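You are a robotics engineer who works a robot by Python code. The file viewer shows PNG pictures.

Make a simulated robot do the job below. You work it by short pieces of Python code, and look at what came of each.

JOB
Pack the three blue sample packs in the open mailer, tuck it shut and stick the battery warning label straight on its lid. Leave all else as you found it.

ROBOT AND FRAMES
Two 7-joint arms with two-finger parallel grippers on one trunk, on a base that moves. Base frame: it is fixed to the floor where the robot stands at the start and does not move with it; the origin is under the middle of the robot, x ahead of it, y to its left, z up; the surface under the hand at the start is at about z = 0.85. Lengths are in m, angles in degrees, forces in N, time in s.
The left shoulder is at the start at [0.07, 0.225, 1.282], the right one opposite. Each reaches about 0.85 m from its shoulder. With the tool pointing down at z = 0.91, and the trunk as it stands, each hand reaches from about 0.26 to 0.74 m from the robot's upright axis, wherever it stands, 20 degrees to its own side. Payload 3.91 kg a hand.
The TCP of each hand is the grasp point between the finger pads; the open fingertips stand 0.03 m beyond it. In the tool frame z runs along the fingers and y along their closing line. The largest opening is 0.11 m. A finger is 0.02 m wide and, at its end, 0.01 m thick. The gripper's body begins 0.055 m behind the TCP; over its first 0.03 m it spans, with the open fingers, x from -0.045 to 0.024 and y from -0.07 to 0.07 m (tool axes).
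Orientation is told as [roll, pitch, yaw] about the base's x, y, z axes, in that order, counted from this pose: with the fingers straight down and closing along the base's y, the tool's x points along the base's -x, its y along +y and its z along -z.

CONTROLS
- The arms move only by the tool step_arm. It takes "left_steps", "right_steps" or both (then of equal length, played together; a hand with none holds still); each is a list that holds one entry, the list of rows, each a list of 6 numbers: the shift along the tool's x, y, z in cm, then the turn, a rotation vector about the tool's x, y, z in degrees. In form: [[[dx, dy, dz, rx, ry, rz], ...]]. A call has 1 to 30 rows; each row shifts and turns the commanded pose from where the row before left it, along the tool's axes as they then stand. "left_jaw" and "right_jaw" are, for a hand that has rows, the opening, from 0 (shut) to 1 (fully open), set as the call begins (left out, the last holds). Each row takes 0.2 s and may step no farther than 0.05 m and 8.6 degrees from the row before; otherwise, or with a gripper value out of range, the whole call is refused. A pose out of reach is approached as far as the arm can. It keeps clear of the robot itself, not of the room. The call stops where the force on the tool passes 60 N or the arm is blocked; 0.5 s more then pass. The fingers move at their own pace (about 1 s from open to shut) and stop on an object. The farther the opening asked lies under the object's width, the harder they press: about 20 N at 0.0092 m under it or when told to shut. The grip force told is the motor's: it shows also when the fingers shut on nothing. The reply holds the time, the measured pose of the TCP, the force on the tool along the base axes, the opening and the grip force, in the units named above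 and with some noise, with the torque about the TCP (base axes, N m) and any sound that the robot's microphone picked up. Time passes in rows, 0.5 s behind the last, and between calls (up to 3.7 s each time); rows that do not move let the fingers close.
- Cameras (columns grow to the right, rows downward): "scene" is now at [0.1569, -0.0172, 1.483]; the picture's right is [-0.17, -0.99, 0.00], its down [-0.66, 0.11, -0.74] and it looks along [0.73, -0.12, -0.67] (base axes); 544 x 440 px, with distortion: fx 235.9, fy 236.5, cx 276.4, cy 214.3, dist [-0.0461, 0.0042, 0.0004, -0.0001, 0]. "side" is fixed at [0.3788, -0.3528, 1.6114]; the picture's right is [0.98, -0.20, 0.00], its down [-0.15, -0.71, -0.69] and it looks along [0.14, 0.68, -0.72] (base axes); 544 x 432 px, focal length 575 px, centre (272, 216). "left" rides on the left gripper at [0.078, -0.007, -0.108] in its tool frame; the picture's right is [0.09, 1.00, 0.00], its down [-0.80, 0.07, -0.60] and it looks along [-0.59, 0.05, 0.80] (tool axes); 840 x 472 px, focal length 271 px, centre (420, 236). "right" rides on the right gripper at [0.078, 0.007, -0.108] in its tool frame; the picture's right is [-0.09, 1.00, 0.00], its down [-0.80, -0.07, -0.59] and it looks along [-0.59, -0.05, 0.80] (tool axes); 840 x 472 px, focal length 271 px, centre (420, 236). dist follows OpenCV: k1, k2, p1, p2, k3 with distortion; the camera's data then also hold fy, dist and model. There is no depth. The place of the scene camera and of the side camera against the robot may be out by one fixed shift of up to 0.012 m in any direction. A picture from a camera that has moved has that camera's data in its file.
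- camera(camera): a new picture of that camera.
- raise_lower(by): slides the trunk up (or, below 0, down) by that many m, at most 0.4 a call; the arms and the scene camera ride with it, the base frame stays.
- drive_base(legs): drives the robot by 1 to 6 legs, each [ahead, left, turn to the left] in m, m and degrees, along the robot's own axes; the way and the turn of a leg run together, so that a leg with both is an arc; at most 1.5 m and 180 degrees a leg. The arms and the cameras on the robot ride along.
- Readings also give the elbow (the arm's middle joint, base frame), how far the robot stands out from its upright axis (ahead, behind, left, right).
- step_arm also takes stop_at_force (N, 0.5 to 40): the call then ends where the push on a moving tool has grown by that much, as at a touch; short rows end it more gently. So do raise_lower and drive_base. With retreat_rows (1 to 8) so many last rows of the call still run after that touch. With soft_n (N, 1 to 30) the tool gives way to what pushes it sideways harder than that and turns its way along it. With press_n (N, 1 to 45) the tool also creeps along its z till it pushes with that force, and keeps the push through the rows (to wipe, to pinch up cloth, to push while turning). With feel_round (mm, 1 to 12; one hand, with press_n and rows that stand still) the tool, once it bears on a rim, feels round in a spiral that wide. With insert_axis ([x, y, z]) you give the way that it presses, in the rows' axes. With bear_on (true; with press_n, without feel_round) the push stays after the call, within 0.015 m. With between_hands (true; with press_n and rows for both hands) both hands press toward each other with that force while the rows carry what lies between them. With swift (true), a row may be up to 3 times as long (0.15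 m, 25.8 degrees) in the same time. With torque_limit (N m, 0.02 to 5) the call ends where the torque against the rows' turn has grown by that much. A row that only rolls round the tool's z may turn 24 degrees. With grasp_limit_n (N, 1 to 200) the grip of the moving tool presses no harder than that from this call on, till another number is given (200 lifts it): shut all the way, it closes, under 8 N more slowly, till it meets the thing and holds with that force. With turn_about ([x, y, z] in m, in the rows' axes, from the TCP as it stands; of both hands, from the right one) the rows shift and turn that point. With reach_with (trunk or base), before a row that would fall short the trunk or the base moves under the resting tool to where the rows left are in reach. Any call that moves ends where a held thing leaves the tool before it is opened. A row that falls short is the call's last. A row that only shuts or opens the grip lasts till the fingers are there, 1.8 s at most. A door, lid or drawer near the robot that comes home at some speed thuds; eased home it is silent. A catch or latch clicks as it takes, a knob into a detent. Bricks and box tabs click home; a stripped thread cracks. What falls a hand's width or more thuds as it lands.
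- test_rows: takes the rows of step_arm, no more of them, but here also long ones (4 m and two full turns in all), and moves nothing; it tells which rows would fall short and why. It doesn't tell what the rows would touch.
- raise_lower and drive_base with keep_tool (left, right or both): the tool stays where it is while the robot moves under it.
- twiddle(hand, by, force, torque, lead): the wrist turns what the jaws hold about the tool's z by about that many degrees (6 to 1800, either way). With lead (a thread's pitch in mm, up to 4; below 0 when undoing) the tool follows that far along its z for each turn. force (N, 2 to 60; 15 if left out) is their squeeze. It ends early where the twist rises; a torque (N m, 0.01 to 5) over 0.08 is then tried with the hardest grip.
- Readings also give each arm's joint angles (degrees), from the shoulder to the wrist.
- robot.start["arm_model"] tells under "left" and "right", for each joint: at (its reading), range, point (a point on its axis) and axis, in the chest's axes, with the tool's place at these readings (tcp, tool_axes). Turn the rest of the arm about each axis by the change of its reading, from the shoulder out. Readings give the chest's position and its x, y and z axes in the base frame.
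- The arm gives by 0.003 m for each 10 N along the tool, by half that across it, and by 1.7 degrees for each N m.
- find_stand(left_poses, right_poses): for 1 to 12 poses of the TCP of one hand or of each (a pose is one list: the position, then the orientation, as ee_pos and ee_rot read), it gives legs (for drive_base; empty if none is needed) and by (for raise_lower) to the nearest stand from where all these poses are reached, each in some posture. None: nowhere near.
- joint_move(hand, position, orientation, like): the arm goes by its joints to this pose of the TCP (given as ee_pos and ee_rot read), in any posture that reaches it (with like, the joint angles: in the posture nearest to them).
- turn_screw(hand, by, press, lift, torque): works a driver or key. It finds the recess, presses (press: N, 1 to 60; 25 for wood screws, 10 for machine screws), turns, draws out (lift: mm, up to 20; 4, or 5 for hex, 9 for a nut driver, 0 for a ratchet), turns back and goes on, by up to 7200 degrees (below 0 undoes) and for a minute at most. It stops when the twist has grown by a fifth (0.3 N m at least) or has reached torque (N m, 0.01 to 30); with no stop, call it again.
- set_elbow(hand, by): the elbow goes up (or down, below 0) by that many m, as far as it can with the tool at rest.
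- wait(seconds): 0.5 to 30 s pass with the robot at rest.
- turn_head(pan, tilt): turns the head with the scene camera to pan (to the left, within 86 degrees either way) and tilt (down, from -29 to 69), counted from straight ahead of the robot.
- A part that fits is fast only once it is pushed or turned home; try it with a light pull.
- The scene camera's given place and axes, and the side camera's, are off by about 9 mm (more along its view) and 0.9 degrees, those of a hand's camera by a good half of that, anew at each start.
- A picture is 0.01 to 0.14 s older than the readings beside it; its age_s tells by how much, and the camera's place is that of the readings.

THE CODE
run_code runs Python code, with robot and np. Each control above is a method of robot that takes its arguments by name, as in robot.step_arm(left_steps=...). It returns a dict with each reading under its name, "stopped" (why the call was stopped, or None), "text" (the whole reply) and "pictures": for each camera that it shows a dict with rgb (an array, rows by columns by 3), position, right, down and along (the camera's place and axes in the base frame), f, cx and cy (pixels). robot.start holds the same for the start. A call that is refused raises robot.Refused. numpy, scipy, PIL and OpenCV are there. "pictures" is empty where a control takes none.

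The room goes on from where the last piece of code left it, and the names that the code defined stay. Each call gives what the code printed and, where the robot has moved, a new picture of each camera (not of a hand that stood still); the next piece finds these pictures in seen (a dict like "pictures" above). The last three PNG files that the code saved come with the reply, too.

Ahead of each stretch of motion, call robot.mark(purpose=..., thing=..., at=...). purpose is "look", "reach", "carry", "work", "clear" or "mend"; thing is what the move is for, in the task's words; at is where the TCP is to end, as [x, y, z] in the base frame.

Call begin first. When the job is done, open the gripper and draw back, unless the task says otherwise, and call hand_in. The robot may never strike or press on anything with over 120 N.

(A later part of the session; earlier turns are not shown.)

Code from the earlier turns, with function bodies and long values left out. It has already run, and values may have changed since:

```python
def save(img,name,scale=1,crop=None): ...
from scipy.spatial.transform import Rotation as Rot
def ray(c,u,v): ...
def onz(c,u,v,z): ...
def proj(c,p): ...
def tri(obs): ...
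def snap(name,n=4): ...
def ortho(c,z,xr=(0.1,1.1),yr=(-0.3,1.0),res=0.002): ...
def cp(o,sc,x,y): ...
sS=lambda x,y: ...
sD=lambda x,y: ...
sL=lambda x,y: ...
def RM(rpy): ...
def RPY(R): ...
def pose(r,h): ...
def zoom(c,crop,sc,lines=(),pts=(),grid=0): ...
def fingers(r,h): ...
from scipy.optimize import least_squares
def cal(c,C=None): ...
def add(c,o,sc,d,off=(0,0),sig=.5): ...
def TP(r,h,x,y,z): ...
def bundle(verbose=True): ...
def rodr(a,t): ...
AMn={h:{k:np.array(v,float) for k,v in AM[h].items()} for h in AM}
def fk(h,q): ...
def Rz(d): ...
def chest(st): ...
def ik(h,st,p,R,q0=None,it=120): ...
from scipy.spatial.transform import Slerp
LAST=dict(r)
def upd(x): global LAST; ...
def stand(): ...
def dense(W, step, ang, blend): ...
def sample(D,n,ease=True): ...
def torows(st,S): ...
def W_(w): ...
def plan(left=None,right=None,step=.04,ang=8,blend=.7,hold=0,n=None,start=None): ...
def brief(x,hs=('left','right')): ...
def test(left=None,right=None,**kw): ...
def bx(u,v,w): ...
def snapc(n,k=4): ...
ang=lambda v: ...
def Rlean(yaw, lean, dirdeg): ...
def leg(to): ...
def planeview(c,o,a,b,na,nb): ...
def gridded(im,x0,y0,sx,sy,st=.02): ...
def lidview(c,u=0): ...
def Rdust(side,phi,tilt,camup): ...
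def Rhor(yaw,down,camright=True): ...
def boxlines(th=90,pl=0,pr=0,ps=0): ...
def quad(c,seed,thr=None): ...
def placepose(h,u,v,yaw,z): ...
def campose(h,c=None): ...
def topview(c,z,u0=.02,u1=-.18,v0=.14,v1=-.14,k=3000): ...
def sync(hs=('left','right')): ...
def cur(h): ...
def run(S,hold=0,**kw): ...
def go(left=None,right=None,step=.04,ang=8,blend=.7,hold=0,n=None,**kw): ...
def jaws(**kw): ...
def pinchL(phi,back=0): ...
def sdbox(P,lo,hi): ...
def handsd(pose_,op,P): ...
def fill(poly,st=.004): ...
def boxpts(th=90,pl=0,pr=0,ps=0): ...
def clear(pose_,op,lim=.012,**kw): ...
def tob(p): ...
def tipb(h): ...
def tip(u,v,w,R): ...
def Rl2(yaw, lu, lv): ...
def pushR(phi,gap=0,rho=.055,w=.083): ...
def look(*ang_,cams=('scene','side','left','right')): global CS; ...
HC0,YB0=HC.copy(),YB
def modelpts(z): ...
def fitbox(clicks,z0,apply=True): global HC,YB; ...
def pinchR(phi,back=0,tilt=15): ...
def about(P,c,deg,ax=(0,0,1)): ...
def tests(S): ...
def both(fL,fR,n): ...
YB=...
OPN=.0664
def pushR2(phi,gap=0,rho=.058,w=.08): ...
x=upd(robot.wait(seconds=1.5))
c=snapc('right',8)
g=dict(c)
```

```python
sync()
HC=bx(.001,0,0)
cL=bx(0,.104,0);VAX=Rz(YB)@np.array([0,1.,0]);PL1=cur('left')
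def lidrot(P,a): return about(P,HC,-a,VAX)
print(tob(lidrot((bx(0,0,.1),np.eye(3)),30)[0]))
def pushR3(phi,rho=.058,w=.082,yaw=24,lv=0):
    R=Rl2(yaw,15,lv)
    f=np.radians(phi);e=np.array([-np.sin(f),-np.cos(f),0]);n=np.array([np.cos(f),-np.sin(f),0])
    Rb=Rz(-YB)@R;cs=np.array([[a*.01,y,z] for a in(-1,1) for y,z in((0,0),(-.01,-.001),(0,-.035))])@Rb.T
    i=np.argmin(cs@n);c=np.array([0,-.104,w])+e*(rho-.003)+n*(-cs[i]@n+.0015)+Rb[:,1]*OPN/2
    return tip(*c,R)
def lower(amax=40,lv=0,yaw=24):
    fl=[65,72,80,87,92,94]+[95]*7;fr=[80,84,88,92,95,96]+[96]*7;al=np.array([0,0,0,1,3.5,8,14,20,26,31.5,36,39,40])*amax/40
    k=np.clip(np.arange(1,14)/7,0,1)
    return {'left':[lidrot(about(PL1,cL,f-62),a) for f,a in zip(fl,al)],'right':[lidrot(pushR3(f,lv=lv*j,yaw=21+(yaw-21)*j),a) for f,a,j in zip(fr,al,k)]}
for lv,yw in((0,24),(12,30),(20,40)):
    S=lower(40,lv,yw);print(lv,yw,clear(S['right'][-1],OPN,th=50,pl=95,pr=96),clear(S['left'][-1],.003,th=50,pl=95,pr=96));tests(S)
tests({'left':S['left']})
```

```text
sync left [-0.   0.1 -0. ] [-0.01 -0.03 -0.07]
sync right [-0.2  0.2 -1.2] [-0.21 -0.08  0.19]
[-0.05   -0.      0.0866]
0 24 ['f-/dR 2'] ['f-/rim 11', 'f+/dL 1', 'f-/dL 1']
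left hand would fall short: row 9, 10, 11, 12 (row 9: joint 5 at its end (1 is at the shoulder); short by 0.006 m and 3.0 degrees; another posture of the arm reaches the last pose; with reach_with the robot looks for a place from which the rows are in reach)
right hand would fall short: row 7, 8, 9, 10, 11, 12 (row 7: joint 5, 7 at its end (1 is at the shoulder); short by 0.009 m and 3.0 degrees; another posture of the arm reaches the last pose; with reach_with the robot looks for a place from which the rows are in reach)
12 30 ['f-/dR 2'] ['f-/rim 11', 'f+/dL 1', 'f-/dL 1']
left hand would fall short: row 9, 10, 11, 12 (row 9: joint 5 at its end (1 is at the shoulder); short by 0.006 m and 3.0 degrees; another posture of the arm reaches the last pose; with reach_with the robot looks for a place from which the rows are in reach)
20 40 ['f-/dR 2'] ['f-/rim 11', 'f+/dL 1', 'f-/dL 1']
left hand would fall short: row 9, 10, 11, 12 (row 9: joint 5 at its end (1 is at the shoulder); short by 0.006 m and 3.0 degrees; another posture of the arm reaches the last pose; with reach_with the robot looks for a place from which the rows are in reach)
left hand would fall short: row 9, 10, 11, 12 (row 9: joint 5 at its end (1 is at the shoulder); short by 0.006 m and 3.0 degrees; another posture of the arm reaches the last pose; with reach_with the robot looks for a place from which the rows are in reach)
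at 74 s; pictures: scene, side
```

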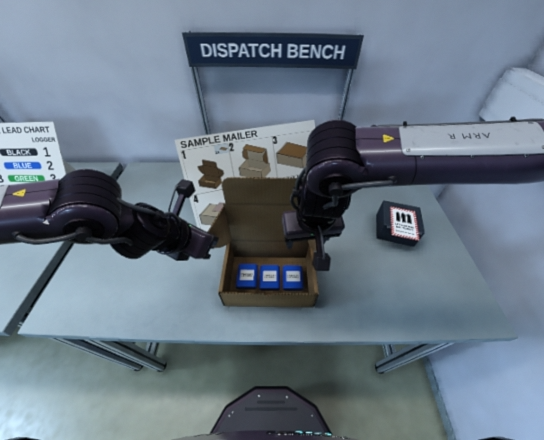

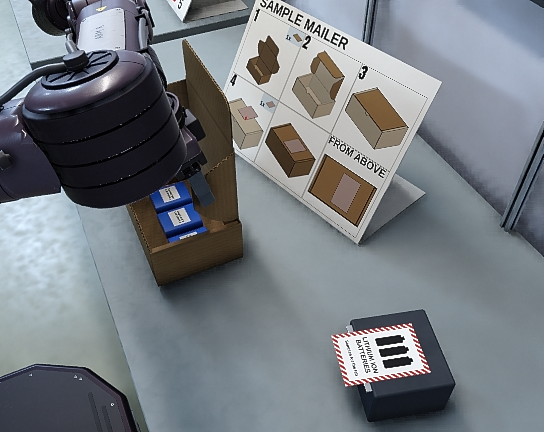

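```python
def manifold(h,st,P_,q0,q1s=range(130,-31,-15)):
    cpos,cR=chest(st);pl=cR.T@(P_[0]-cpos)-[.004,0,-.002];Rl=cR.T@P_[1];q=np.array(q0,float);out=[];lo,hi=AMn[h]['range'].T
    for q1 in q1s:
        def f(z):
            t,R,_,_=fk(h,np.r_[q1,z]);return np.r_[t-pl,.2*Rot.from_matrix(Rl@R.T).as_rotvec()]
        so=least_squares(f,q[1:],x_scale=10);qq=np.r_[q1,so.x]
        if so.cost<1e-8: q=qq;out.append((qq.round(0),round(np.minimum(qq-lo,hi-qq).min()),(cR@fk(h,qq)[2][3]+cpos).round(2)))
    return out
qL=LAST['left_joint angles'];st=stand()
for i in(5,8,12):
    print('row',i+1)
    for o in manifold('left',st,S['left'][i],[110,25,-120,130,-70,-40,10]): print('   ',*o)
for back,dz in((.08,0),(.15,0),(0,-.15),(.08,-.15),(0,.1),(.08,.1)):
    s2_=(st[0]-back*.97,st[1]-back*.24,st[2],dz);print(back,dz,[(o[0][0],o[0][4],o[1]) for o in manifold('left',s2_,S['left'][12],[110,25,-120,130,-70,-40,10])])
```

```text
row 6
    [ 130.    7. -138.  133.  -55.  -33.   31.] 9 [0.15 0.56 1.46]
    [ 115.   21. -125.  132.  -72.  -39.   23.] 12 [0.16 0.64 1.39]
    [ 100.   29. -110.  131.  -85.  -45.   19.] -1 [0.15 0.67 1.32]
    [ 85.  33. -96. 129. -97. -51.  16.] -13 [0.14 0.69 1.26]
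    [  70.   32.  -81.  128. -110.  -57.   16.] -26 [0.13 0.68 1.19]
    [  55.   27.  -66.  126. -129.  -63.   21.] -45 [0.12 0.65 1.13]
    [  40.   15.  -56.  122. -167.  -69.   47.] -83 [0.1  0.59 1.06]
    [  25.    6.  -52.  124. -212.  -67.   85.] -128 [0.05 0.53 1.01]
    [  10.   -4.  -44.  127. -242.  -60.  100.] -158 [-0.    0.47  0.99]
    [  -5.  -21.  -35.  130. -266.  -49.  101.] -182 [-0.05  0.37  1.  ]
    [ -20.  -43.  -30.  132. -288.  -39.   94.] -204 [-0.08  0.26  1.08]
row 9
    [ 130.  -49. -150.  132.  -65.  -36.   93.] -26 [0.13 0.3  1.39]
    [ 115.  -27. -147.  130.  -85.  -45.   86.] -4 [0.2  0.4  1.38]
    [ 100.   -8. -138.  128. -108.  -56.   83.] -24 [0.22 0.5  1.32]
    [  85.    4. -129.  125. -134.  -65.   91.] -50 [0.21 0.56 1.24]
    [  70.   11. -123.  122. -171.  -70.  118.] -87 [0.18 0.59 1.17]
    [  55.   22. -117.  124. -218.  -66.  156.] -134 [0.12 0.63 1.11]
    [  40.   30. -104.  127. -242.  -60.  167.] -158 [0.06 0.65 1.07]
    [  25.   32.  -89.  128. -257.  -53.  169.] -173 [-0.    0.65  1.04]
    [  10.   30.  -74.  130. -270.  -48.  167.] -186 [-0.06  0.62  1.01]
    [  -5.   23.  -60.  131. -282.  -41.  163.] -198 [-0.11  0.58  1.  ]
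    [ -20.   11.  -46.  133. -298.  -35.  157.] -214 [-0.17  0.5   1.  ]
row 13
    [ 130.  -95. -159.  125.  -58.  -14.  127.] -72 [-0.01  0.19  1.24]
    [  85.  -30. -160.  116. -124.  -48.  118.] -40 [0.21 0.39 1.24]
    [  70.   -6. -150.  111. -170.  -60.  144.] -86 [0.2  0.51 1.16]
    [  55.   17. -135.  114. -223.  -53.  181.] -139 [0.13 0.61 1.1 ]
    [  40.   29. -118.  117. -247.  -43.  188.] -163 [0.05 0.65 1.07]
    [  25.   34. -101.  120. -261.  -35.  188.] -177 [-0.01  0.65  1.04]
    [  10.   35.  -85.  121. -273.  -28.  186.] -189 [-0.07  0.64  1.03]
    [  -5.   31.  -69.  123. -285.  -21.  183.] -201 [-0.13  0.61  1.01]
    [ -20.   23.  -53.  124. -300.  -15.  178.] -216 [-0.18  0.56  1.01]
0.08 0 [(np.float64(85.0), np.float64(-58.0), 19), (np.float64(70.0), np.float64(-90.0), -6), (np.float64(55.0), np.float64(-107.0), -23), (np.float64(40.0), np.float64(-119.0), -35), (np.float64(25.0), np.float64(-130.0), -46), (np.float64(10.0), np.float64(-144.0), -60)]
0.15 0 [(np.float64(100.0), np.float64(-70.0), -2), (np.float64(70.0), np.float64(-143.0), -59), (np.float64(55.0), np.float64(-134.0), -50), (np.float64(40.0), np.float64(-138.0), -54), (np.float64(25.0), np.float64(-147.0), -63)]
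0 -0.15 [(np.float64(130.0), np.float64(-103.0), -19), (np.float64(115.0), np.float64(-123.0), -39), (np.float64(100.0), np.float64(-145.0), -61), (np.float64(85.0), np.float64(-168.0), -84), (np.float64(70.0), np.float64(-192.0), -108), (np.float64(55.0), np.float64(-213.0), -129), (np.float64(40.0), np.float64(-231.0), -147), (np.float64(25.0), np.float64(-247.0), -163), (np.float64(10.0), np.float64(-262.0), -178), (np.float64(-5.0), np.float64(-277.0), -193), (np.float64(-20.0), np.float64(-294.0), -210)]
0.08 -0.15 [(np.float64(130.0), np.float64(-88.0), -4), (np.float64(115.0), np.float64(-109.0), -25), (np.float64(100.0), np.float64(-132.0), -48), (np.float64(85.0), np.float64(-166.0), -82), (np.float64(70.0), np.float64(-212.0), -128), (np.float64(55.0), np.float64(-239.0), -155), (np.float64(40.0), np.float64(-255.0), -171), (np.float64(25.0), np.float64(-268.0), -184), (np.float64(10.0), np.float64(-282.0), -198), (np.float64(-5.0), np.float64(-298.0), -214), (np.float64(-20.0), np.float64(-319.0), -235)]
0 0.1 [(np.float64(70.0), np.float64(-47.0), 8), (np.float64(55.0), np.float64(-81.0), -2), (np.float64(40.0), np.float64(-100.0), -16), (np.float64(25.0), np.float64(-114.0), -30), (np.float64(10.0), np.float64(-128.0), -44), (np.float64(-5.0), np.float64(-147.0), -63)]
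0.08 0.1 [(np.float64(70.0), np.float64(-90.0), -6), (np.float64(55.0), np.float64(-113.0), -29), (np.float64(40.0), np.float64(-123.0), -39), (np.float64(25.0), np.float64(-133.0), -49), (np.float64(10.0), np.float64(-148.0), -64)]
at 74 s; pictures: none, as the robot has not moved
```

```python
for back,dz in((0,0),(.05,0),(.08,0),(.12,0),(0,.08),(.06,.06)):
    s2_=(st[0]-back*.97,st[1]-back*.24,st[2],dz);q=np.array(qL,float);print('back',back,'dz',dz)
    for i,P_ in enumerate(S['left']):
        q,e,mg,P=ik('left',s2_,*P_,q,it=30)
        if i in(5,8,10,12): print('   ',i+1,q.round(0),round(e,4),round(mg),P[3].round(2))
```

```text
back 0 dz 0
    6 [ 114.   21. -125.  132.  -72.  -39.   23.] 0.0 12 [0.16 0.64 1.39]
    9 [ 115.  -23. -145.  130.  -84.  -47.   81.] 0.0069 0 [0.2  0.42 1.38]
    11 [ 112.  -23. -147.  128.  -84.  -48.   81.] 0.0564 0 [0.21 0.42 1.37]
    13 [ 111.  -23. -147.  126.  -84.  -48.   80.] 0.0765 0 [0.21 0.42 1.36]
back 0.05 dz 0
    6 [ 108.   29. -119.  123.  -68.  -40.    6.] 0.0 16 [0.1  0.66 1.36]
    9 [ 109.   -3. -141.  123.  -82.  -57.   56.] 0.0 2 [0.16 0.51 1.37]
    11 [ 106.  -10. -147.  119.  -84.  -61.   67.] 0.0352 0 [0.17 0.48 1.35]
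    13 [ 101.   -4. -147.  117.  -84.  -71.   62.] 0.0532 0 [0.17 0.51 1.32]
back 0.08 dz 0
    6 [ 105.   31. -116.  117.  -66.  -40.   -3.] 0.0 18 [0.07 0.66 1.34]
    9 [  93.   26. -120.  119.  -73.  -72.   13.] 0.0 11 [0.09 0.64 1.29]
    11 [  86.   26. -124.  117.  -62.  -90.    6.] 0.0 22 [0.09 0.64 1.25]
    13 [  85.   23. -128.  115.  -57.  -95.    6.] 0.0 19 [0.09 0.63 1.25]
back 0.12 dz 0
    6 [ 102.   31. -114.  110.  -62.  -38.  -12.] 0.0 22 [0.03 0.65 1.33]
    9 [  96.   30. -123.  115.  -49.  -68.  -11.] 0.0 24 [0.04 0.65 1.3 ]
    11 [  96.   21. -136.  113.  -37.  -81.   -8.] 0.0 11 [0.06 0.62 1.3 ]
    13 [  95.   17. -138.  111.  -41.  -86.   -0.] 0.0 9 [0.07 0.6  1.29]
back 0 dz 0.08
    6 [  87.   30. -115.  123.  -73.  -59.    7.] 0.0 11 [0.15 0.68 1.34]
    9 [  73.   29. -120.  119.  -62.  -93.    2.] 0.0 22 [0.14 0.67 1.27]
    11 [  71.   22. -130.  113.  -55. -105.    7.] 0.0 10 [0.16 0.64 1.26]
    13 [  69.   19. -133.  110.  -53. -109.    9.] 0.0 6 [0.16 0.63 1.25]
back 0.06 dz 0.06
    6 [  91.   33. -113.  116.  -63.  -52.   -8.] 0.0 21 [0.08 0.67 1.34]
    9 [  88.   26. -129.  117.  -46.  -80.   -7.] 0.0 18 [0.1  0.65 1.32]
    11 [  84.   18. -136.  111.  -46.  -92.    3.] 0.0 11 [0.12 0.61 1.3 ]
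    13 [  80.   16. -136.  107.  -52.  -98.   10.] 0.0 11 [0.13 0.6  1.28]
at 74 s; pictures: none, as the robot has not moved
```

```python
robot.mark(purpose='work',thing='lid of the mailer, with both dust flaps held in',at=S['left'][-1][0].tolist())
x=upd(robot.drive_base(legs=[[-.12,0,0]],keep_tool='both'));brief(x)
```

```text
t 77.0 stopped: None | base [-0.2024, 0.2217, 14.3] chest z 1.2802
  left [0.3246, 0.5047, 1.0319] [0.0, 35.2, 165.9] F [-2.6, 0.6, 3.5] T [0.03, -0.03, -0.04] open 0.0024 19.9 q [106.3, 47.7, -116.5, 106.1, -42.4, -10.6, -62.6]
  right [0.3795, 0.2861, 1.038] [-1.9, -15.4, 21.2] F [0.1, -0.1, 0.2] T [0.0, -0.03, -0.02] open 0.0664 0.2 q [105.1, 21.0, -109.3, 85.4, -70.5, 1.0, 147.9]
at 77 s; pictures: scene, side
```

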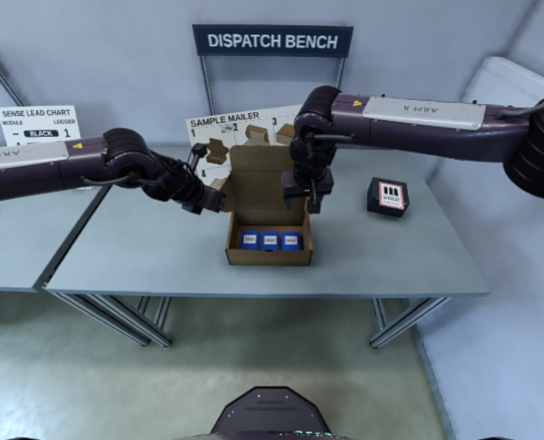

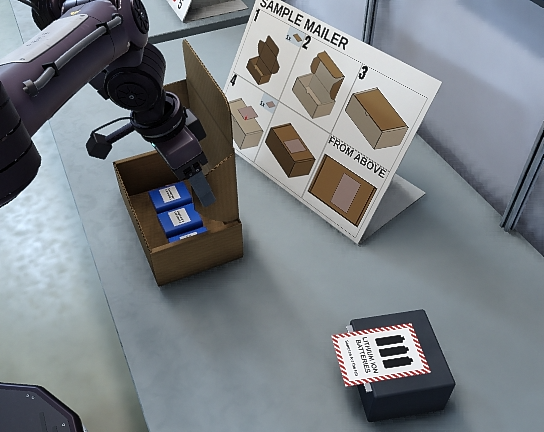

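```python
sync();look(90,62,78,0);print(tipb('left'),tipb('right'))
PL1=cur('left')
for lv,yw in((0,24),(12,30),(20,40)):
    S=lower(40,lv,yw);print(lv,yw);tests(S)
```

```text
sync left [-0.4 -0.3  0.3] [-0.1  -0.04  0.05]
sync right [ 0.8 -1.3  0.1] [ 0.03  0.05 -0.15]
[-0.0505  0.1305  0.0751] [-0.0557 -0.0871  0.0762]
0 24
every row is in reach
12 30
every row is in reach
20 40
every row is in reach
at 77 s; pictures: scene, side, a.png, b.png, c.png
```

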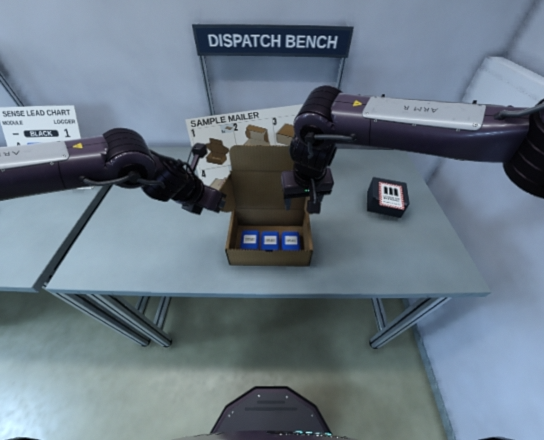

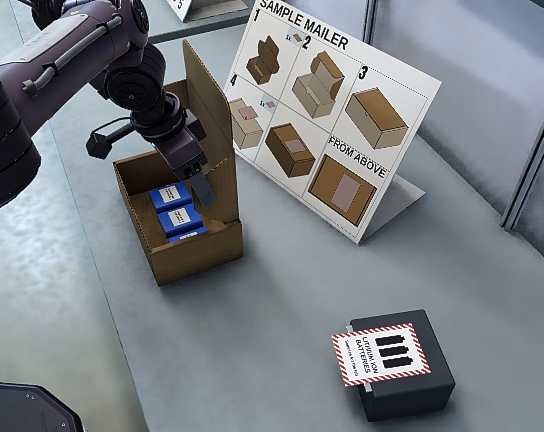

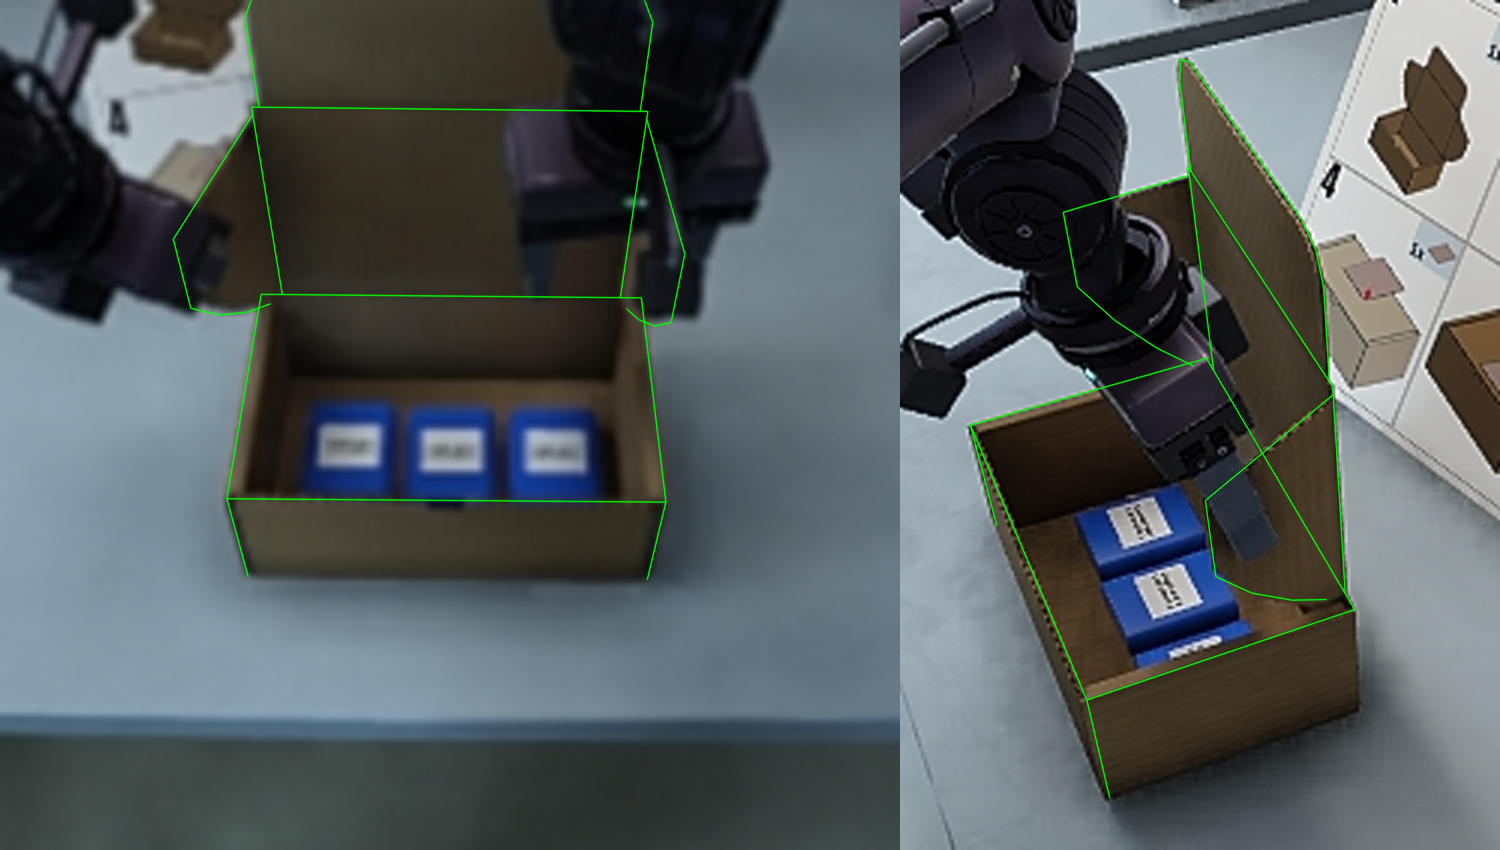

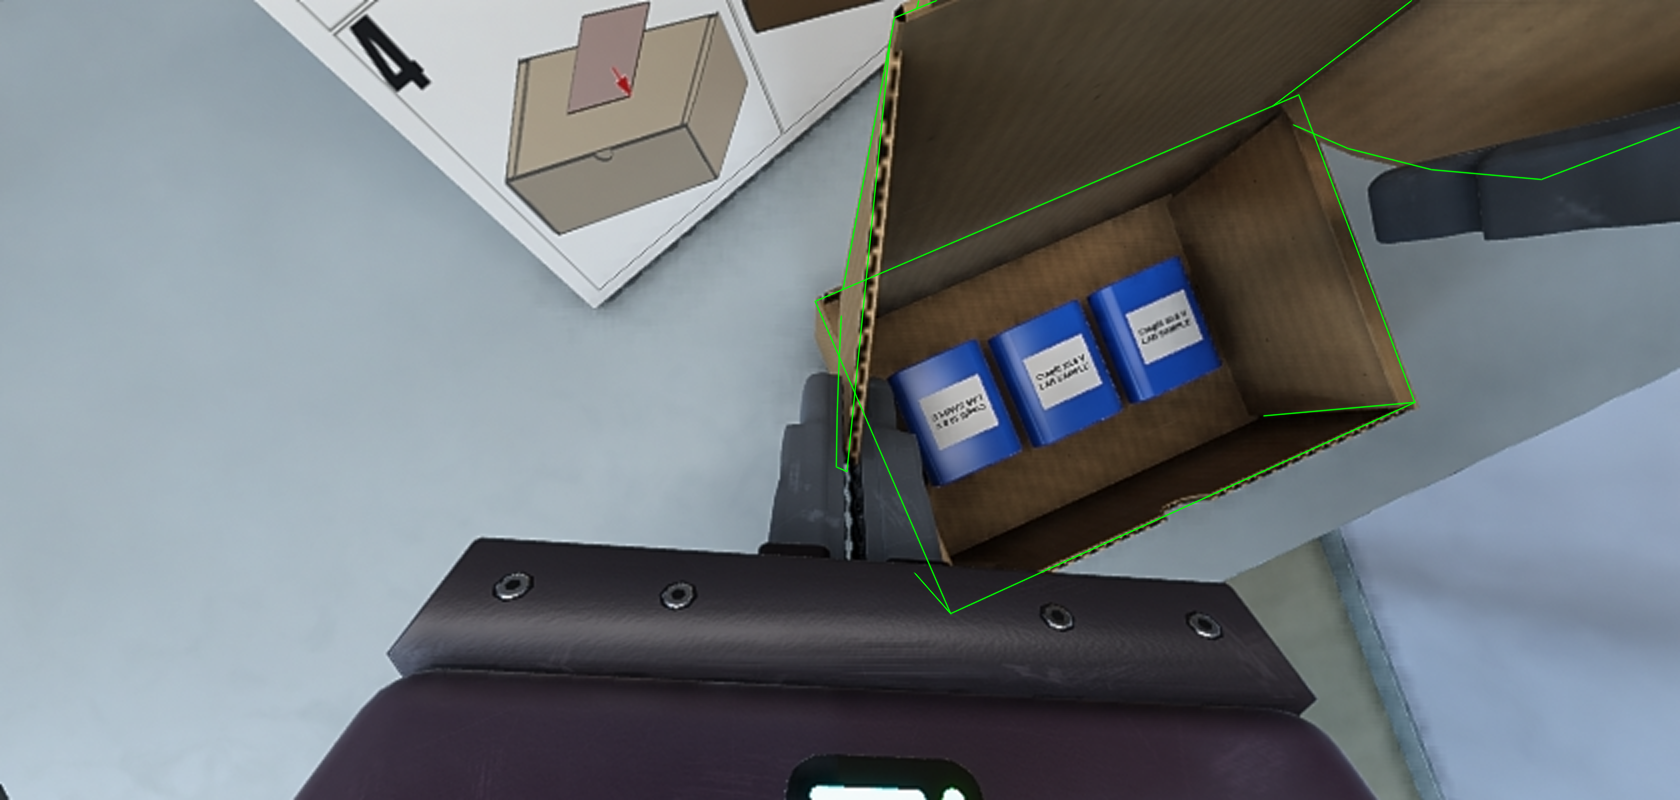

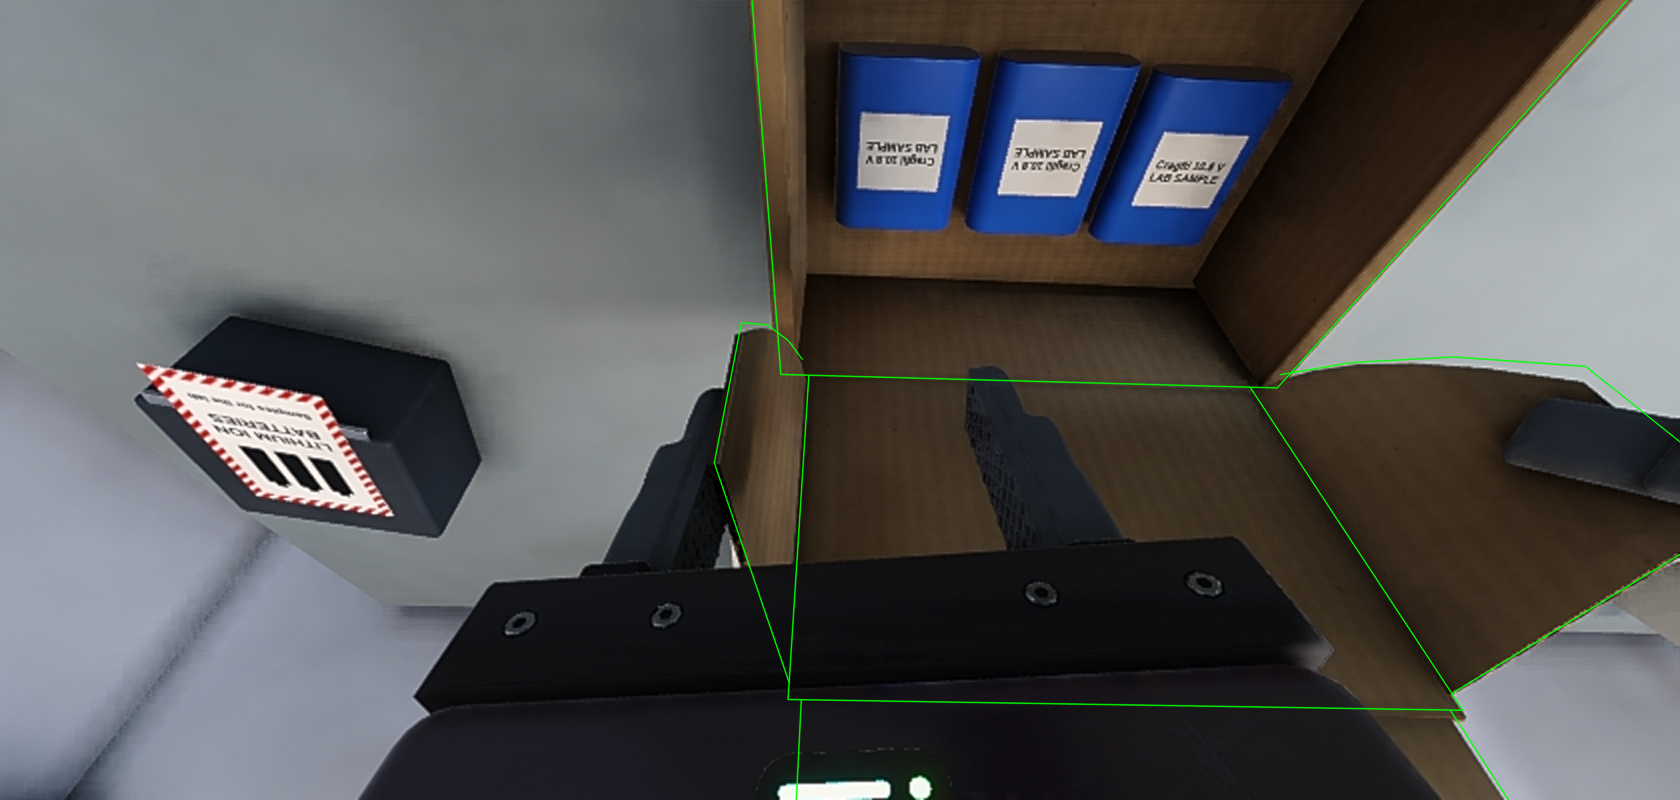

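```python
HC=bx(-.0007,0,0);cL=bx(0,.104,0)
S=lower(40,12,30)
robot.mark(purpose='work',thing='lid of the mailer, with both dust flaps held in',at=S['left'][-1][0].tolist())
x=run(S,hold=2,stop_at_force=12)
```

```text
t 83.6 stopped: None | base [-0.2023, 0.2217, 14.3] chest z 1.2826
  left [0.2826, 0.4493, 0.9624] [13.6, 75.4, -149.0] F [0.7, 1.6, 3.9] T [0.04, -0.27, 0.02] open 0.0024 20.3 q [94.2, 17.0, -138.0, 110.4, -39.4, -86.9, -1.2]
  right [0.3127, 0.278, 0.9747] [-8.9, -55.5, 39.0] F [0.1, -0.3, 0.8] T [0.02, 0.04, -0.04] open 0.0667 0.3 q [93.5, 39.3, -127.4, 119.7, -9.6, -57.4, 114.1]
  > left_mean force: [0.32, 2.0, 3.84]
  > right_mean force: [0.02, -0.73, -0.3]
  > left joints allow a turn about the tool's z of: [210.0, -210.0]
  > right joints allow a turn about the tool's z of: [190.0, -320.0]
at 84 s; pictures: scene, right, left, side
```

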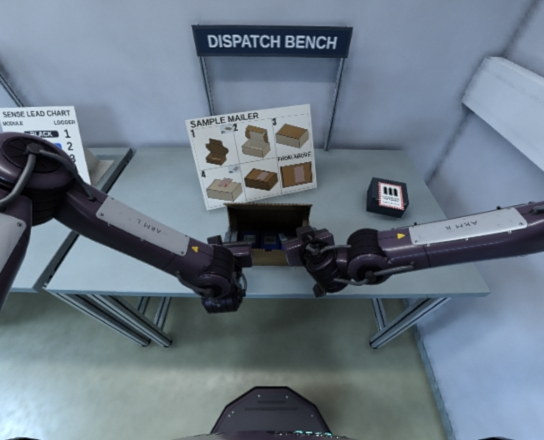

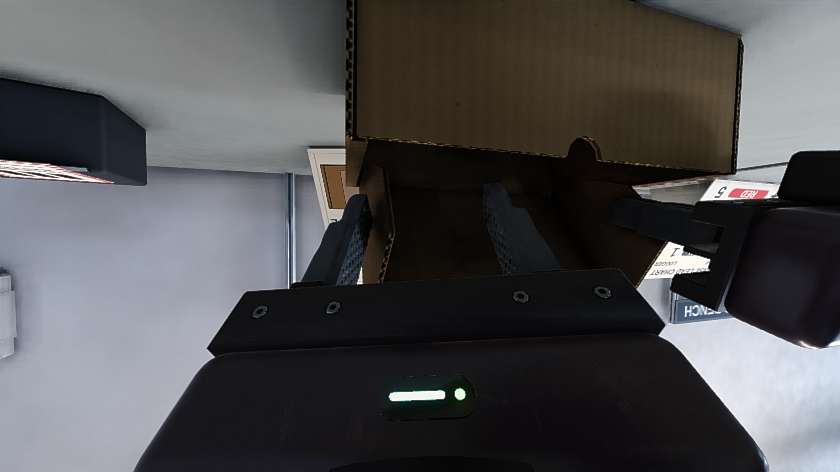

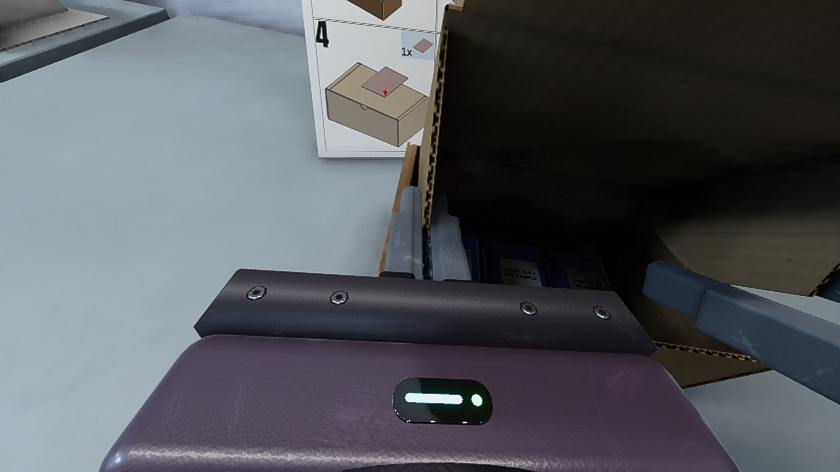

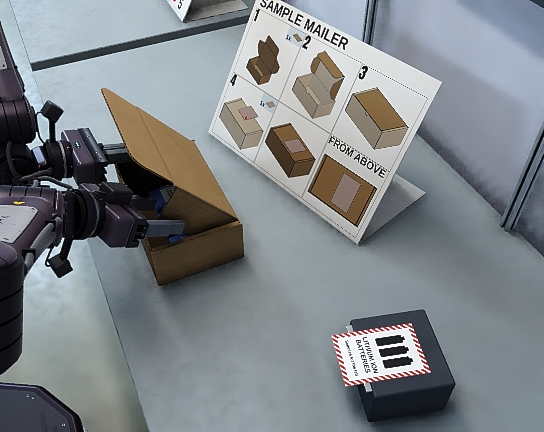

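```python
def look(*ang_,cams=('scene','side','left','right'),gam=.7):
    global CS
    CS={n:snapc(n) for n in cams};L=boxlines(*ang_) if ang_ else []
    def G(n): g=cal(CS[n]);g['rgb']=(255*(g['rgb']/255.)**gam).astype(np.uint8);return g
    save(np.hstack([zoom(G('scene'),(180,120,360,290),5,L),zoom(G('side'),(90,20,290,303),3,L)[np.r_[0:849,848]]]),'a.png')
    if 'left' in CS: save(zoom(G('left'),(0,0,840,400),2,L),'b.png')
    if 'right' in CS: save(zoom(G('right'),(0,0,840,400),2,L),'c.png')
sync();look(50,95,96,0);print(tipb('left'),tipb('right'))
```

```text
sync left [ 1.7 -0.7  1.8] [ 0.19 -1.   -0.11]
sync right [-0.2  0.4  0.5] [ 0.04  0.3  -0.24]
[-0.0897  0.0979  0.0238] [-0.1053 -0.0712  0.0247]
at 84 s; pictures: a.png, b.png, c.png
```

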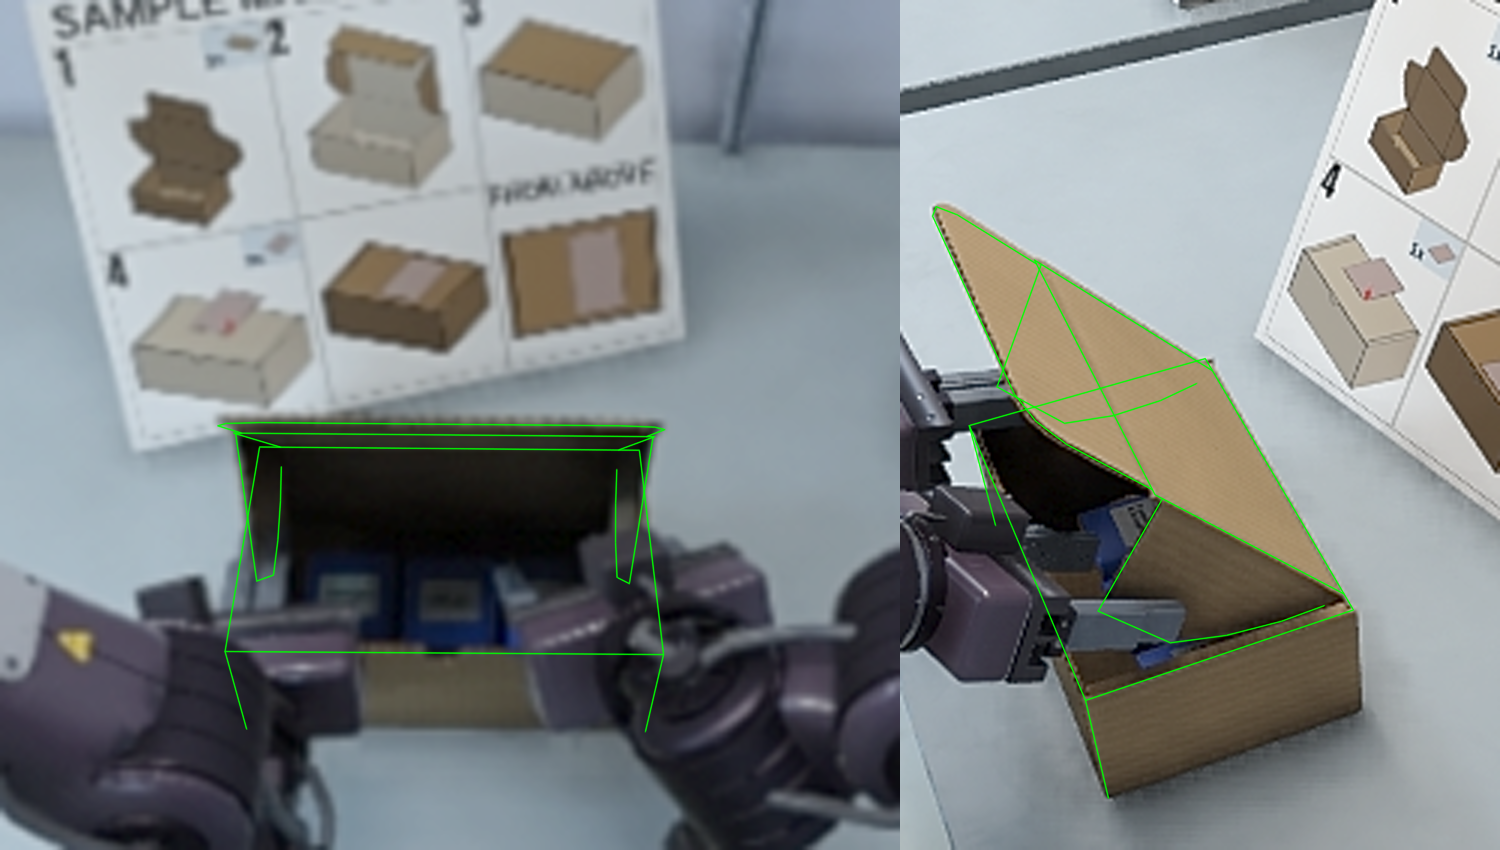

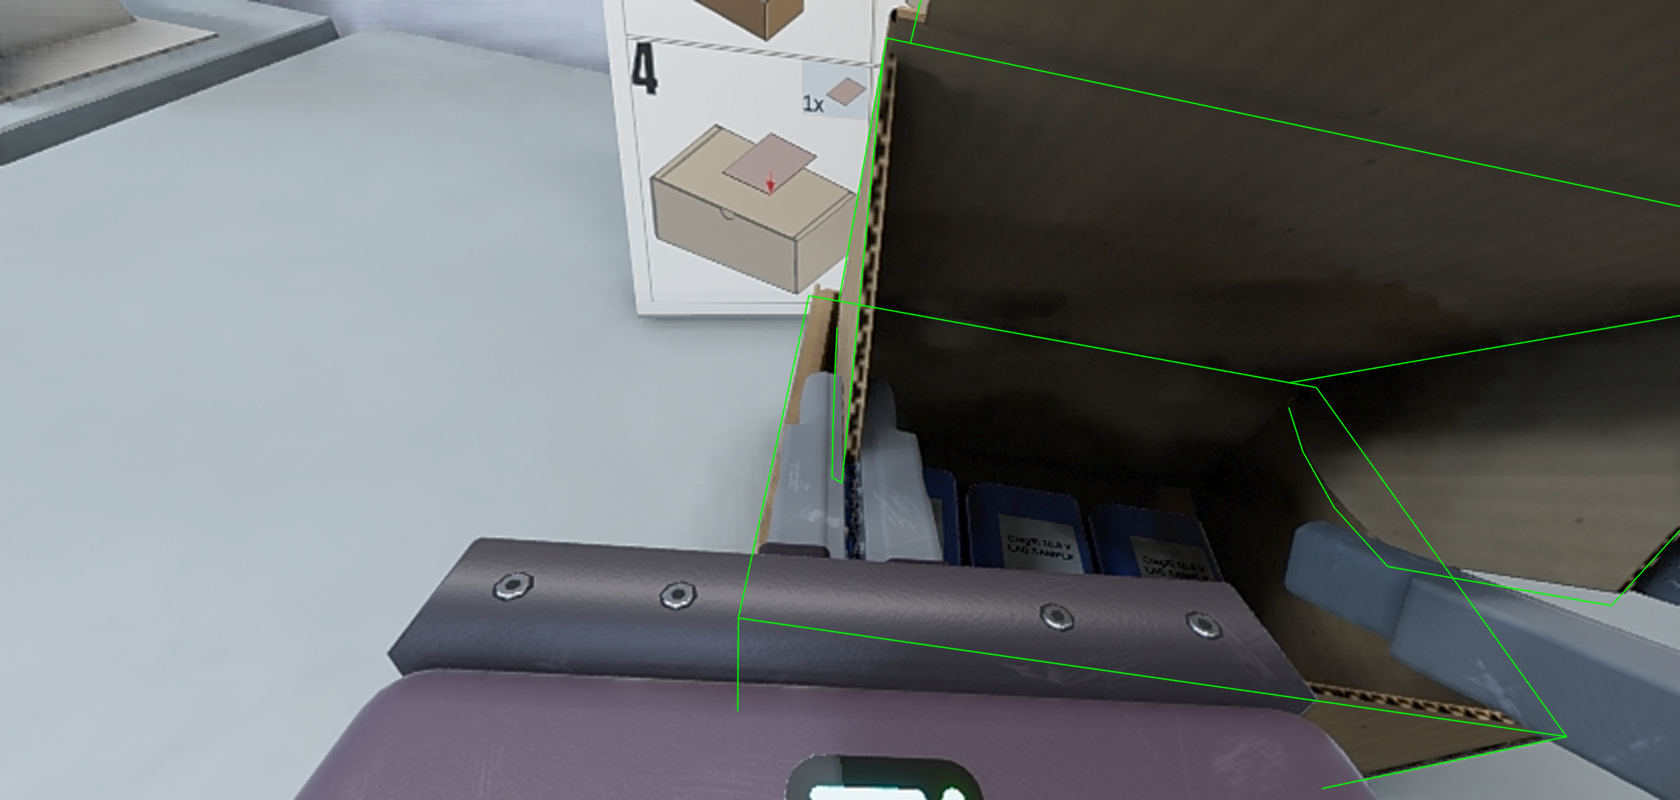

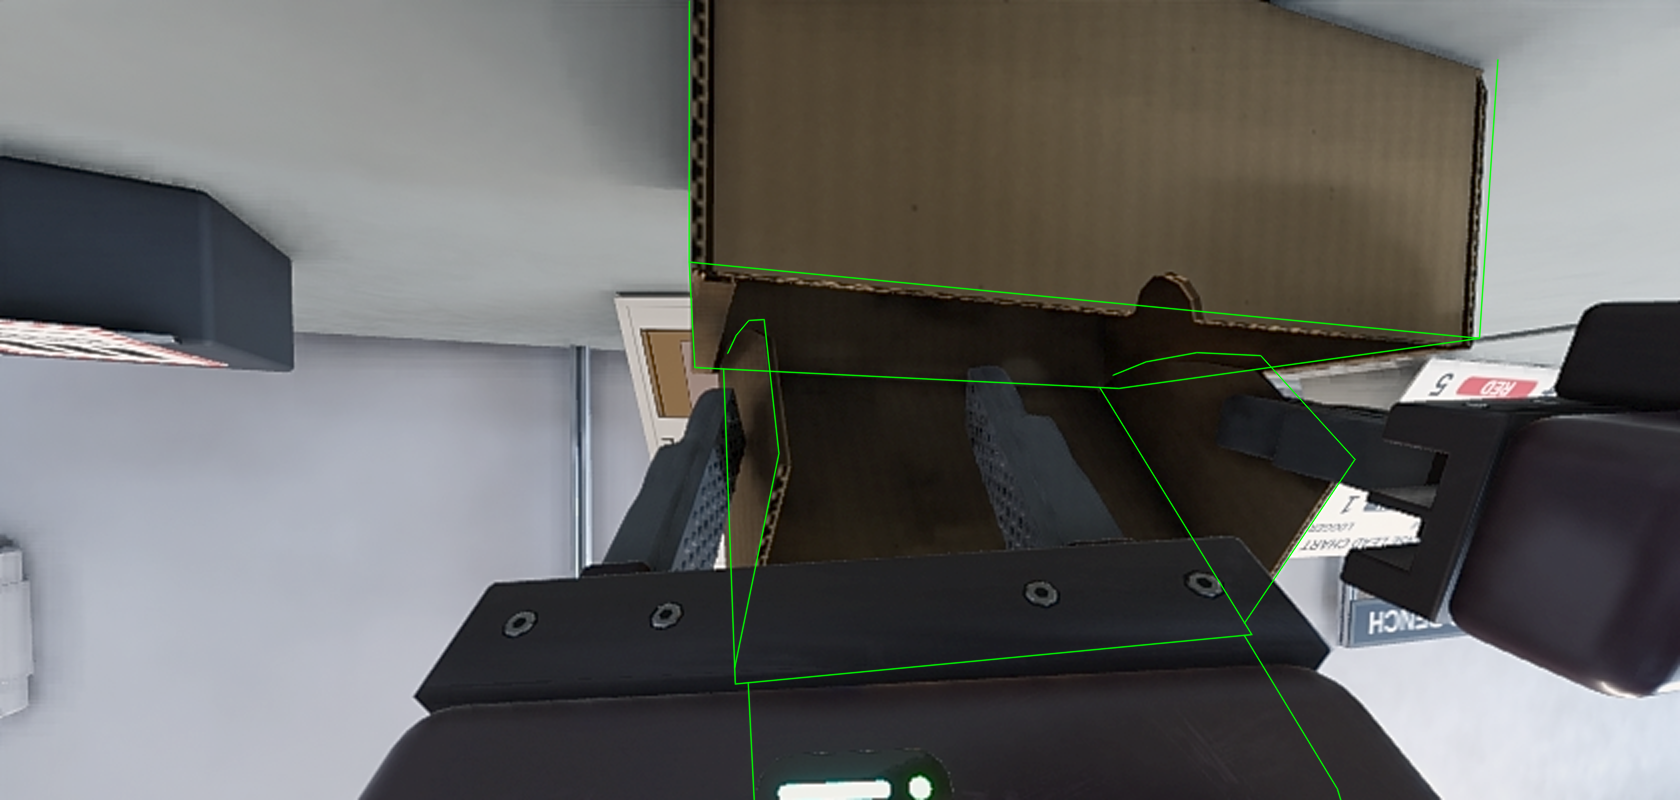

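```python
def fitbox(clicks,z0,apply=True):
    global HC,YB
    src={'scene':((180,120),5,0),'side':((90,20),3,900),'left':((0,0),2,0),'right':((0,0),2,0)}
    ob=[(cal(CS[n]),k,cp(src[n][0],src[n][1],x-src[n][2],y)) for n,d in clicks.items() for k,(x,y) in d.items()]
    z0=np.array([HC[0],HC[1],YB]+list(z0),float)
    def f(z):
        M=modelpts(z);return np.concatenate([(proj(c,M[k])-uv)*(.4 if c['name'] in('left','right') else 1) for c,k,uv in ob]+[(z-z0)/np.array([.1,.1,30,20,30,30,30])])
    so=least_squares(f,z0,x_scale=[.001,.001,.5,.5,.5,.5,.5],loss='soft_l1');print(z0[:3],'->',so.x)
    print({c['name'][:2]+':'+k:so.fun[2*i:2*i+2].round(1).tolist() for i,(c,k,uv) in enumerate(ob)})
    if apply: HC=np.array([so.x[0],so.x[1],HC0[2]]);YB=so.x[2]
    return so.x[3:]
fitbox(dict(right=dict(FRt=(692,272),FLt=(1477,349),FLb=(1490,73),BRt=(696,372)),left=dict(BLt=(815,286)),side=dict(FRb=(1109,796),BRb=(1362,710),BRt=(1359,612),BLt=(1211,358),lidTR=(1160,497))),[50,95,96,0])
def Rstr(tau): return Rlean(YB+90,tau,YB)
VR=-.03
def strad(th,psi,tau=20,v=None,g=None):
    g=g or OPN;R=Rstr(tau);Rb=Rz(-YB)@R;t=np.radians(th);k=np.radians(th-psi)
    nl=np.array([np.sin(t),0,np.cos(t)]);nt=np.array([np.sin(k),0,np.cos(k)]);K=.144*np.array([-np.cos(t),0,np.sin(t)])
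    V=lambda sg:np.array([[0,sg*(g/2+y),z] for y,z in((0,0),(.007,0),(.01,-.003),(0,-.03))])@Rb.T
    c=np.linalg.solve(np.array([nl[[0,2]],nt[[0,2]]]),[nl@K+.0015-(V(-1)@nl).min(),nt@K+.0015-(V(1)@nt).min()])
    return tip(c[0],VR if v is None else v,c[1],R)
def tuckpush(th,psi,b,gap=0,tau=20):
    g=OPN;R=Rstr(tau);Rb=Rz(-YB)@R;t=np.radians(th);k=np.radians(th-psi)
    nt=np.array([np.sin(k),0,np.cos(k)]);et=np.array([-np.cos(k),0,np.sin(k)]);K=.144*np.array([-np.cos(t),0,np.sin(t)])
    V=np.array([[0,y,z] for y,z in((-.005,0),(.002,0),(.005,-.003))])@Rb.T
    c=K+et*b+nt*(.0015+gap-(V@nt).min())-Rb[:,1]*(g/2+.005)
    return tip(c[0],VR,c[2],R)
TH=47.5
for ps in range(0,101,10): q_=tuckpush(TH,ps,.061);print(ps,tob(q_[0]+q_[1][:,2]*.03),clear(q_,OPN,th=TH,pl=93,pr=90,ps=ps),clear(lidrot(cur('left'),3),.003,th=TH,pl=95,pr=90,ps=ps))
for th,ps in((TH,92),(TH,110),(40,110),(32,110),(25,110)): q_=strad(th,ps);print(th,ps,tob(q_[0]+q_[1][:,2]*.03),clear(q_,OPN,th=th,pl=90,pr=90,ps=ps))
p1,R1_=cur('right')
Rm=Slerp([0,1],Rot.from_matrix([R1_,Rstr(20)]))
WR=[(p1-R1_[:,2]*.035+Rz(YB)@np.array([-.03,-.012,-.005]),R1_),tip(-.205,-.085,.10,Rm(.35).as_matrix()),tip(-.2,-.06,.195,Rm(.75).as_matrix()),tip(-.115,VR,.2,Rstr(20)),tuckpush(TH,0,.061,.01)]
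a,S=plan(right=WR,step=.035,blend=.5)
for q_ in S['right']: print(clear(q_,OPN,th=TH,pl=95,pr=90))
tests({'right':S['right']+[tuckpush(TH,ps,.061) for ps in(0,30,60,90)]+[strad(TH,92)]})
```

```text
[ 0.4201  0.3846 14.0825] -> [ 0.4219  0.3836 13.928  50.0418 95.     96.      0.    ]
{'ri:FRt': [-0.1, -2.8], 'ri:FLt': [-1.3, -2.8], 'ri:FLb': [-0.4, -1.8], 'ri:BRt': [-0.2, -1.2], 'le:BLt': [-0.3, 1.4], 'si:FRb': [-0.2, -0.1], 'si:BRb': [0.5, -1.5], 'si:BRt': [-0.2, -1.1], 'si:BLt': [0.2, 0.5], 'si:lidTR': [-0.8, -0.7]}
0 [-0.0989 -0.03    0.1676] ['f+/tuck 1'] ['f-/rim 9', 'f+/dL 2', 'f-/dL 1']
10 [-0.1073 -0.03    0.1596] ['f+/tuck 0'] ['f-/rim 9', 'f+/dL 2', 'f-/dL 1']
20 [-0.114  -0.03    0.1502] ['f+/tuck -0'] ['f-/rim 9', 'f+/dL 2', 'f-/dL 1']
30 [-0.1187 -0.03    0.1402] ['f+/tuck 0'] ['f-/rim 9', 'f+/dL 2', 'f-/dL 1']
40 [-0.1216 -0.03    0.1296] ['f+/tuck 1'] ['f-/rim 9', 'f+/dL 2', 'f-/dL 1']
50 [-0.1224 -0.03    0.1187] ['f+/tuck 1'] ['f-/rim 9', 'f+/dL 2', 'f-/dL 1']
60 [-0.1213 -0.03    0.1077] ['f+/tuck 1'] ['f-/rim 9', 'f+/dL 2', 'f-/dL 1']
70 [-0.1184 -0.03    0.0975] ['f-/lid 9', 'f+/tuck 2', 'f-/tuck 10'] ['f-/rim 9', 'f+/dL 2', 'f-/dL 1']
80 [-0.1142 -0.03    0.0886] ['f-/lid 7', 'f+/tuck 2', 'f-/tuck 11'] ['f-/rim 9', 'f+/dL 2', 'f-/dL 1', 'body/tuck 5']
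90 [-0.1087 -0.03    0.0805] ['f-/lid 5', 'f+/tuck 2'] ['f-/rim 9', 'f+/dL 2', 'f-/dL 1', 'f+/tuck 11']
100 [-0.1018 -0.03    0.0734] ['f-/lid 5', 'f+/tuck 2'] ['f-/rim 9', 'f+/dL 2', 'f-/dL 1', 'f+/tuck 5']
47.5 92 [-0.1098 -0.03    0.0767] ['f-/lid 2', 'f+/tuck 2', 'f-/tuck 11']
47.5 110 [-0.0966 -0.03    0.0622] ['f-/lid 2', 'f+/tuck 2']
40 110 [-0.1007 -0.03    0.0489] ['f-/lid 2', 'f+/tuck 2']
32 110 [-0.1035 -0.03    0.0356] ['f-/lid 2', 'f+/tuck 2']
25 110 [-0.105  -0.03    0.0247] ['f+/rim 10', 'f-/lid 2', 'f+/tuck 2']
['f-/dR -0']
['f-/dR 7']
[]
[]
[]
[]
[]
[]
[]
[]
[]
[]
[]
['f+/tuck 10']
['f+/tuck 10']
every row is in reach
at 84 s; pictures: scene, side
```

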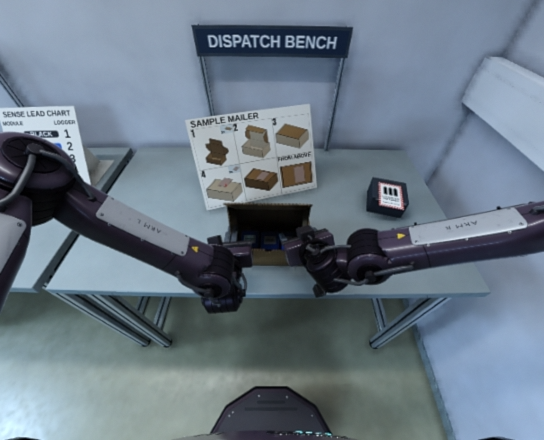

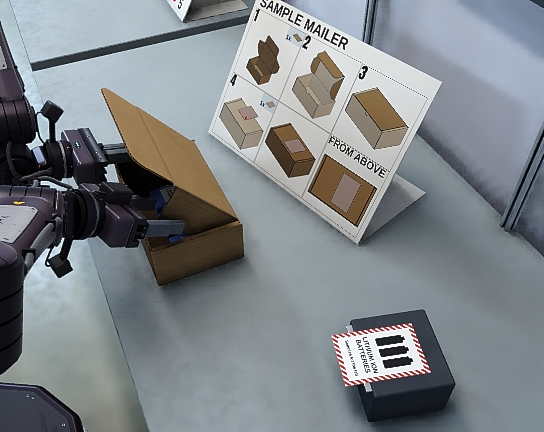

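```python
PL2=cur('left');st1=lidrot(cur('right'),3)
a,S=plan(right=WR,step=.035,blend=.5,start={'right':st1})
S={'right':[st1]+S['right']};S['left']=[lidrot(PL2,3)]*len(S['right'])
robot.mark(purpose='reach',thing='front tuck flap of the mailer',at=S['right'][-1][0].tolist())
x=run(S)
```

```text
t 87.9 stopped: None | base [-0.2023, 0.2218, 14.3] chest z 1.2804
  right [0.33, 0.3297, 1.1347] [-20.5, 0.2, 104.1] F [-0.8, 0.0, -0.2] T [-0.02, 0.01, -0.02] open 0.0663 0.0 q [125.0, 13.2, -114.6, 94.8, -67.9, 12.0, 81.0]
  left [0.2804, 0.4501, 0.9564] [16.7, 78.2, -146.1] F [0.5, 1.0, 3.4] T [0.04, -0.24, -0.1] open 0.0024 20.0 q [92.7, 15.0, -139.6, 108.8, -39.3, -90.4, 0.7]
  > left joints allow a turn about the tool's z of: [210.0, -190.0]
  > right joints allow a turn about the tool's z of: [90.0, -270.0]
at 88 s; pictures: scene, right, left, side
```

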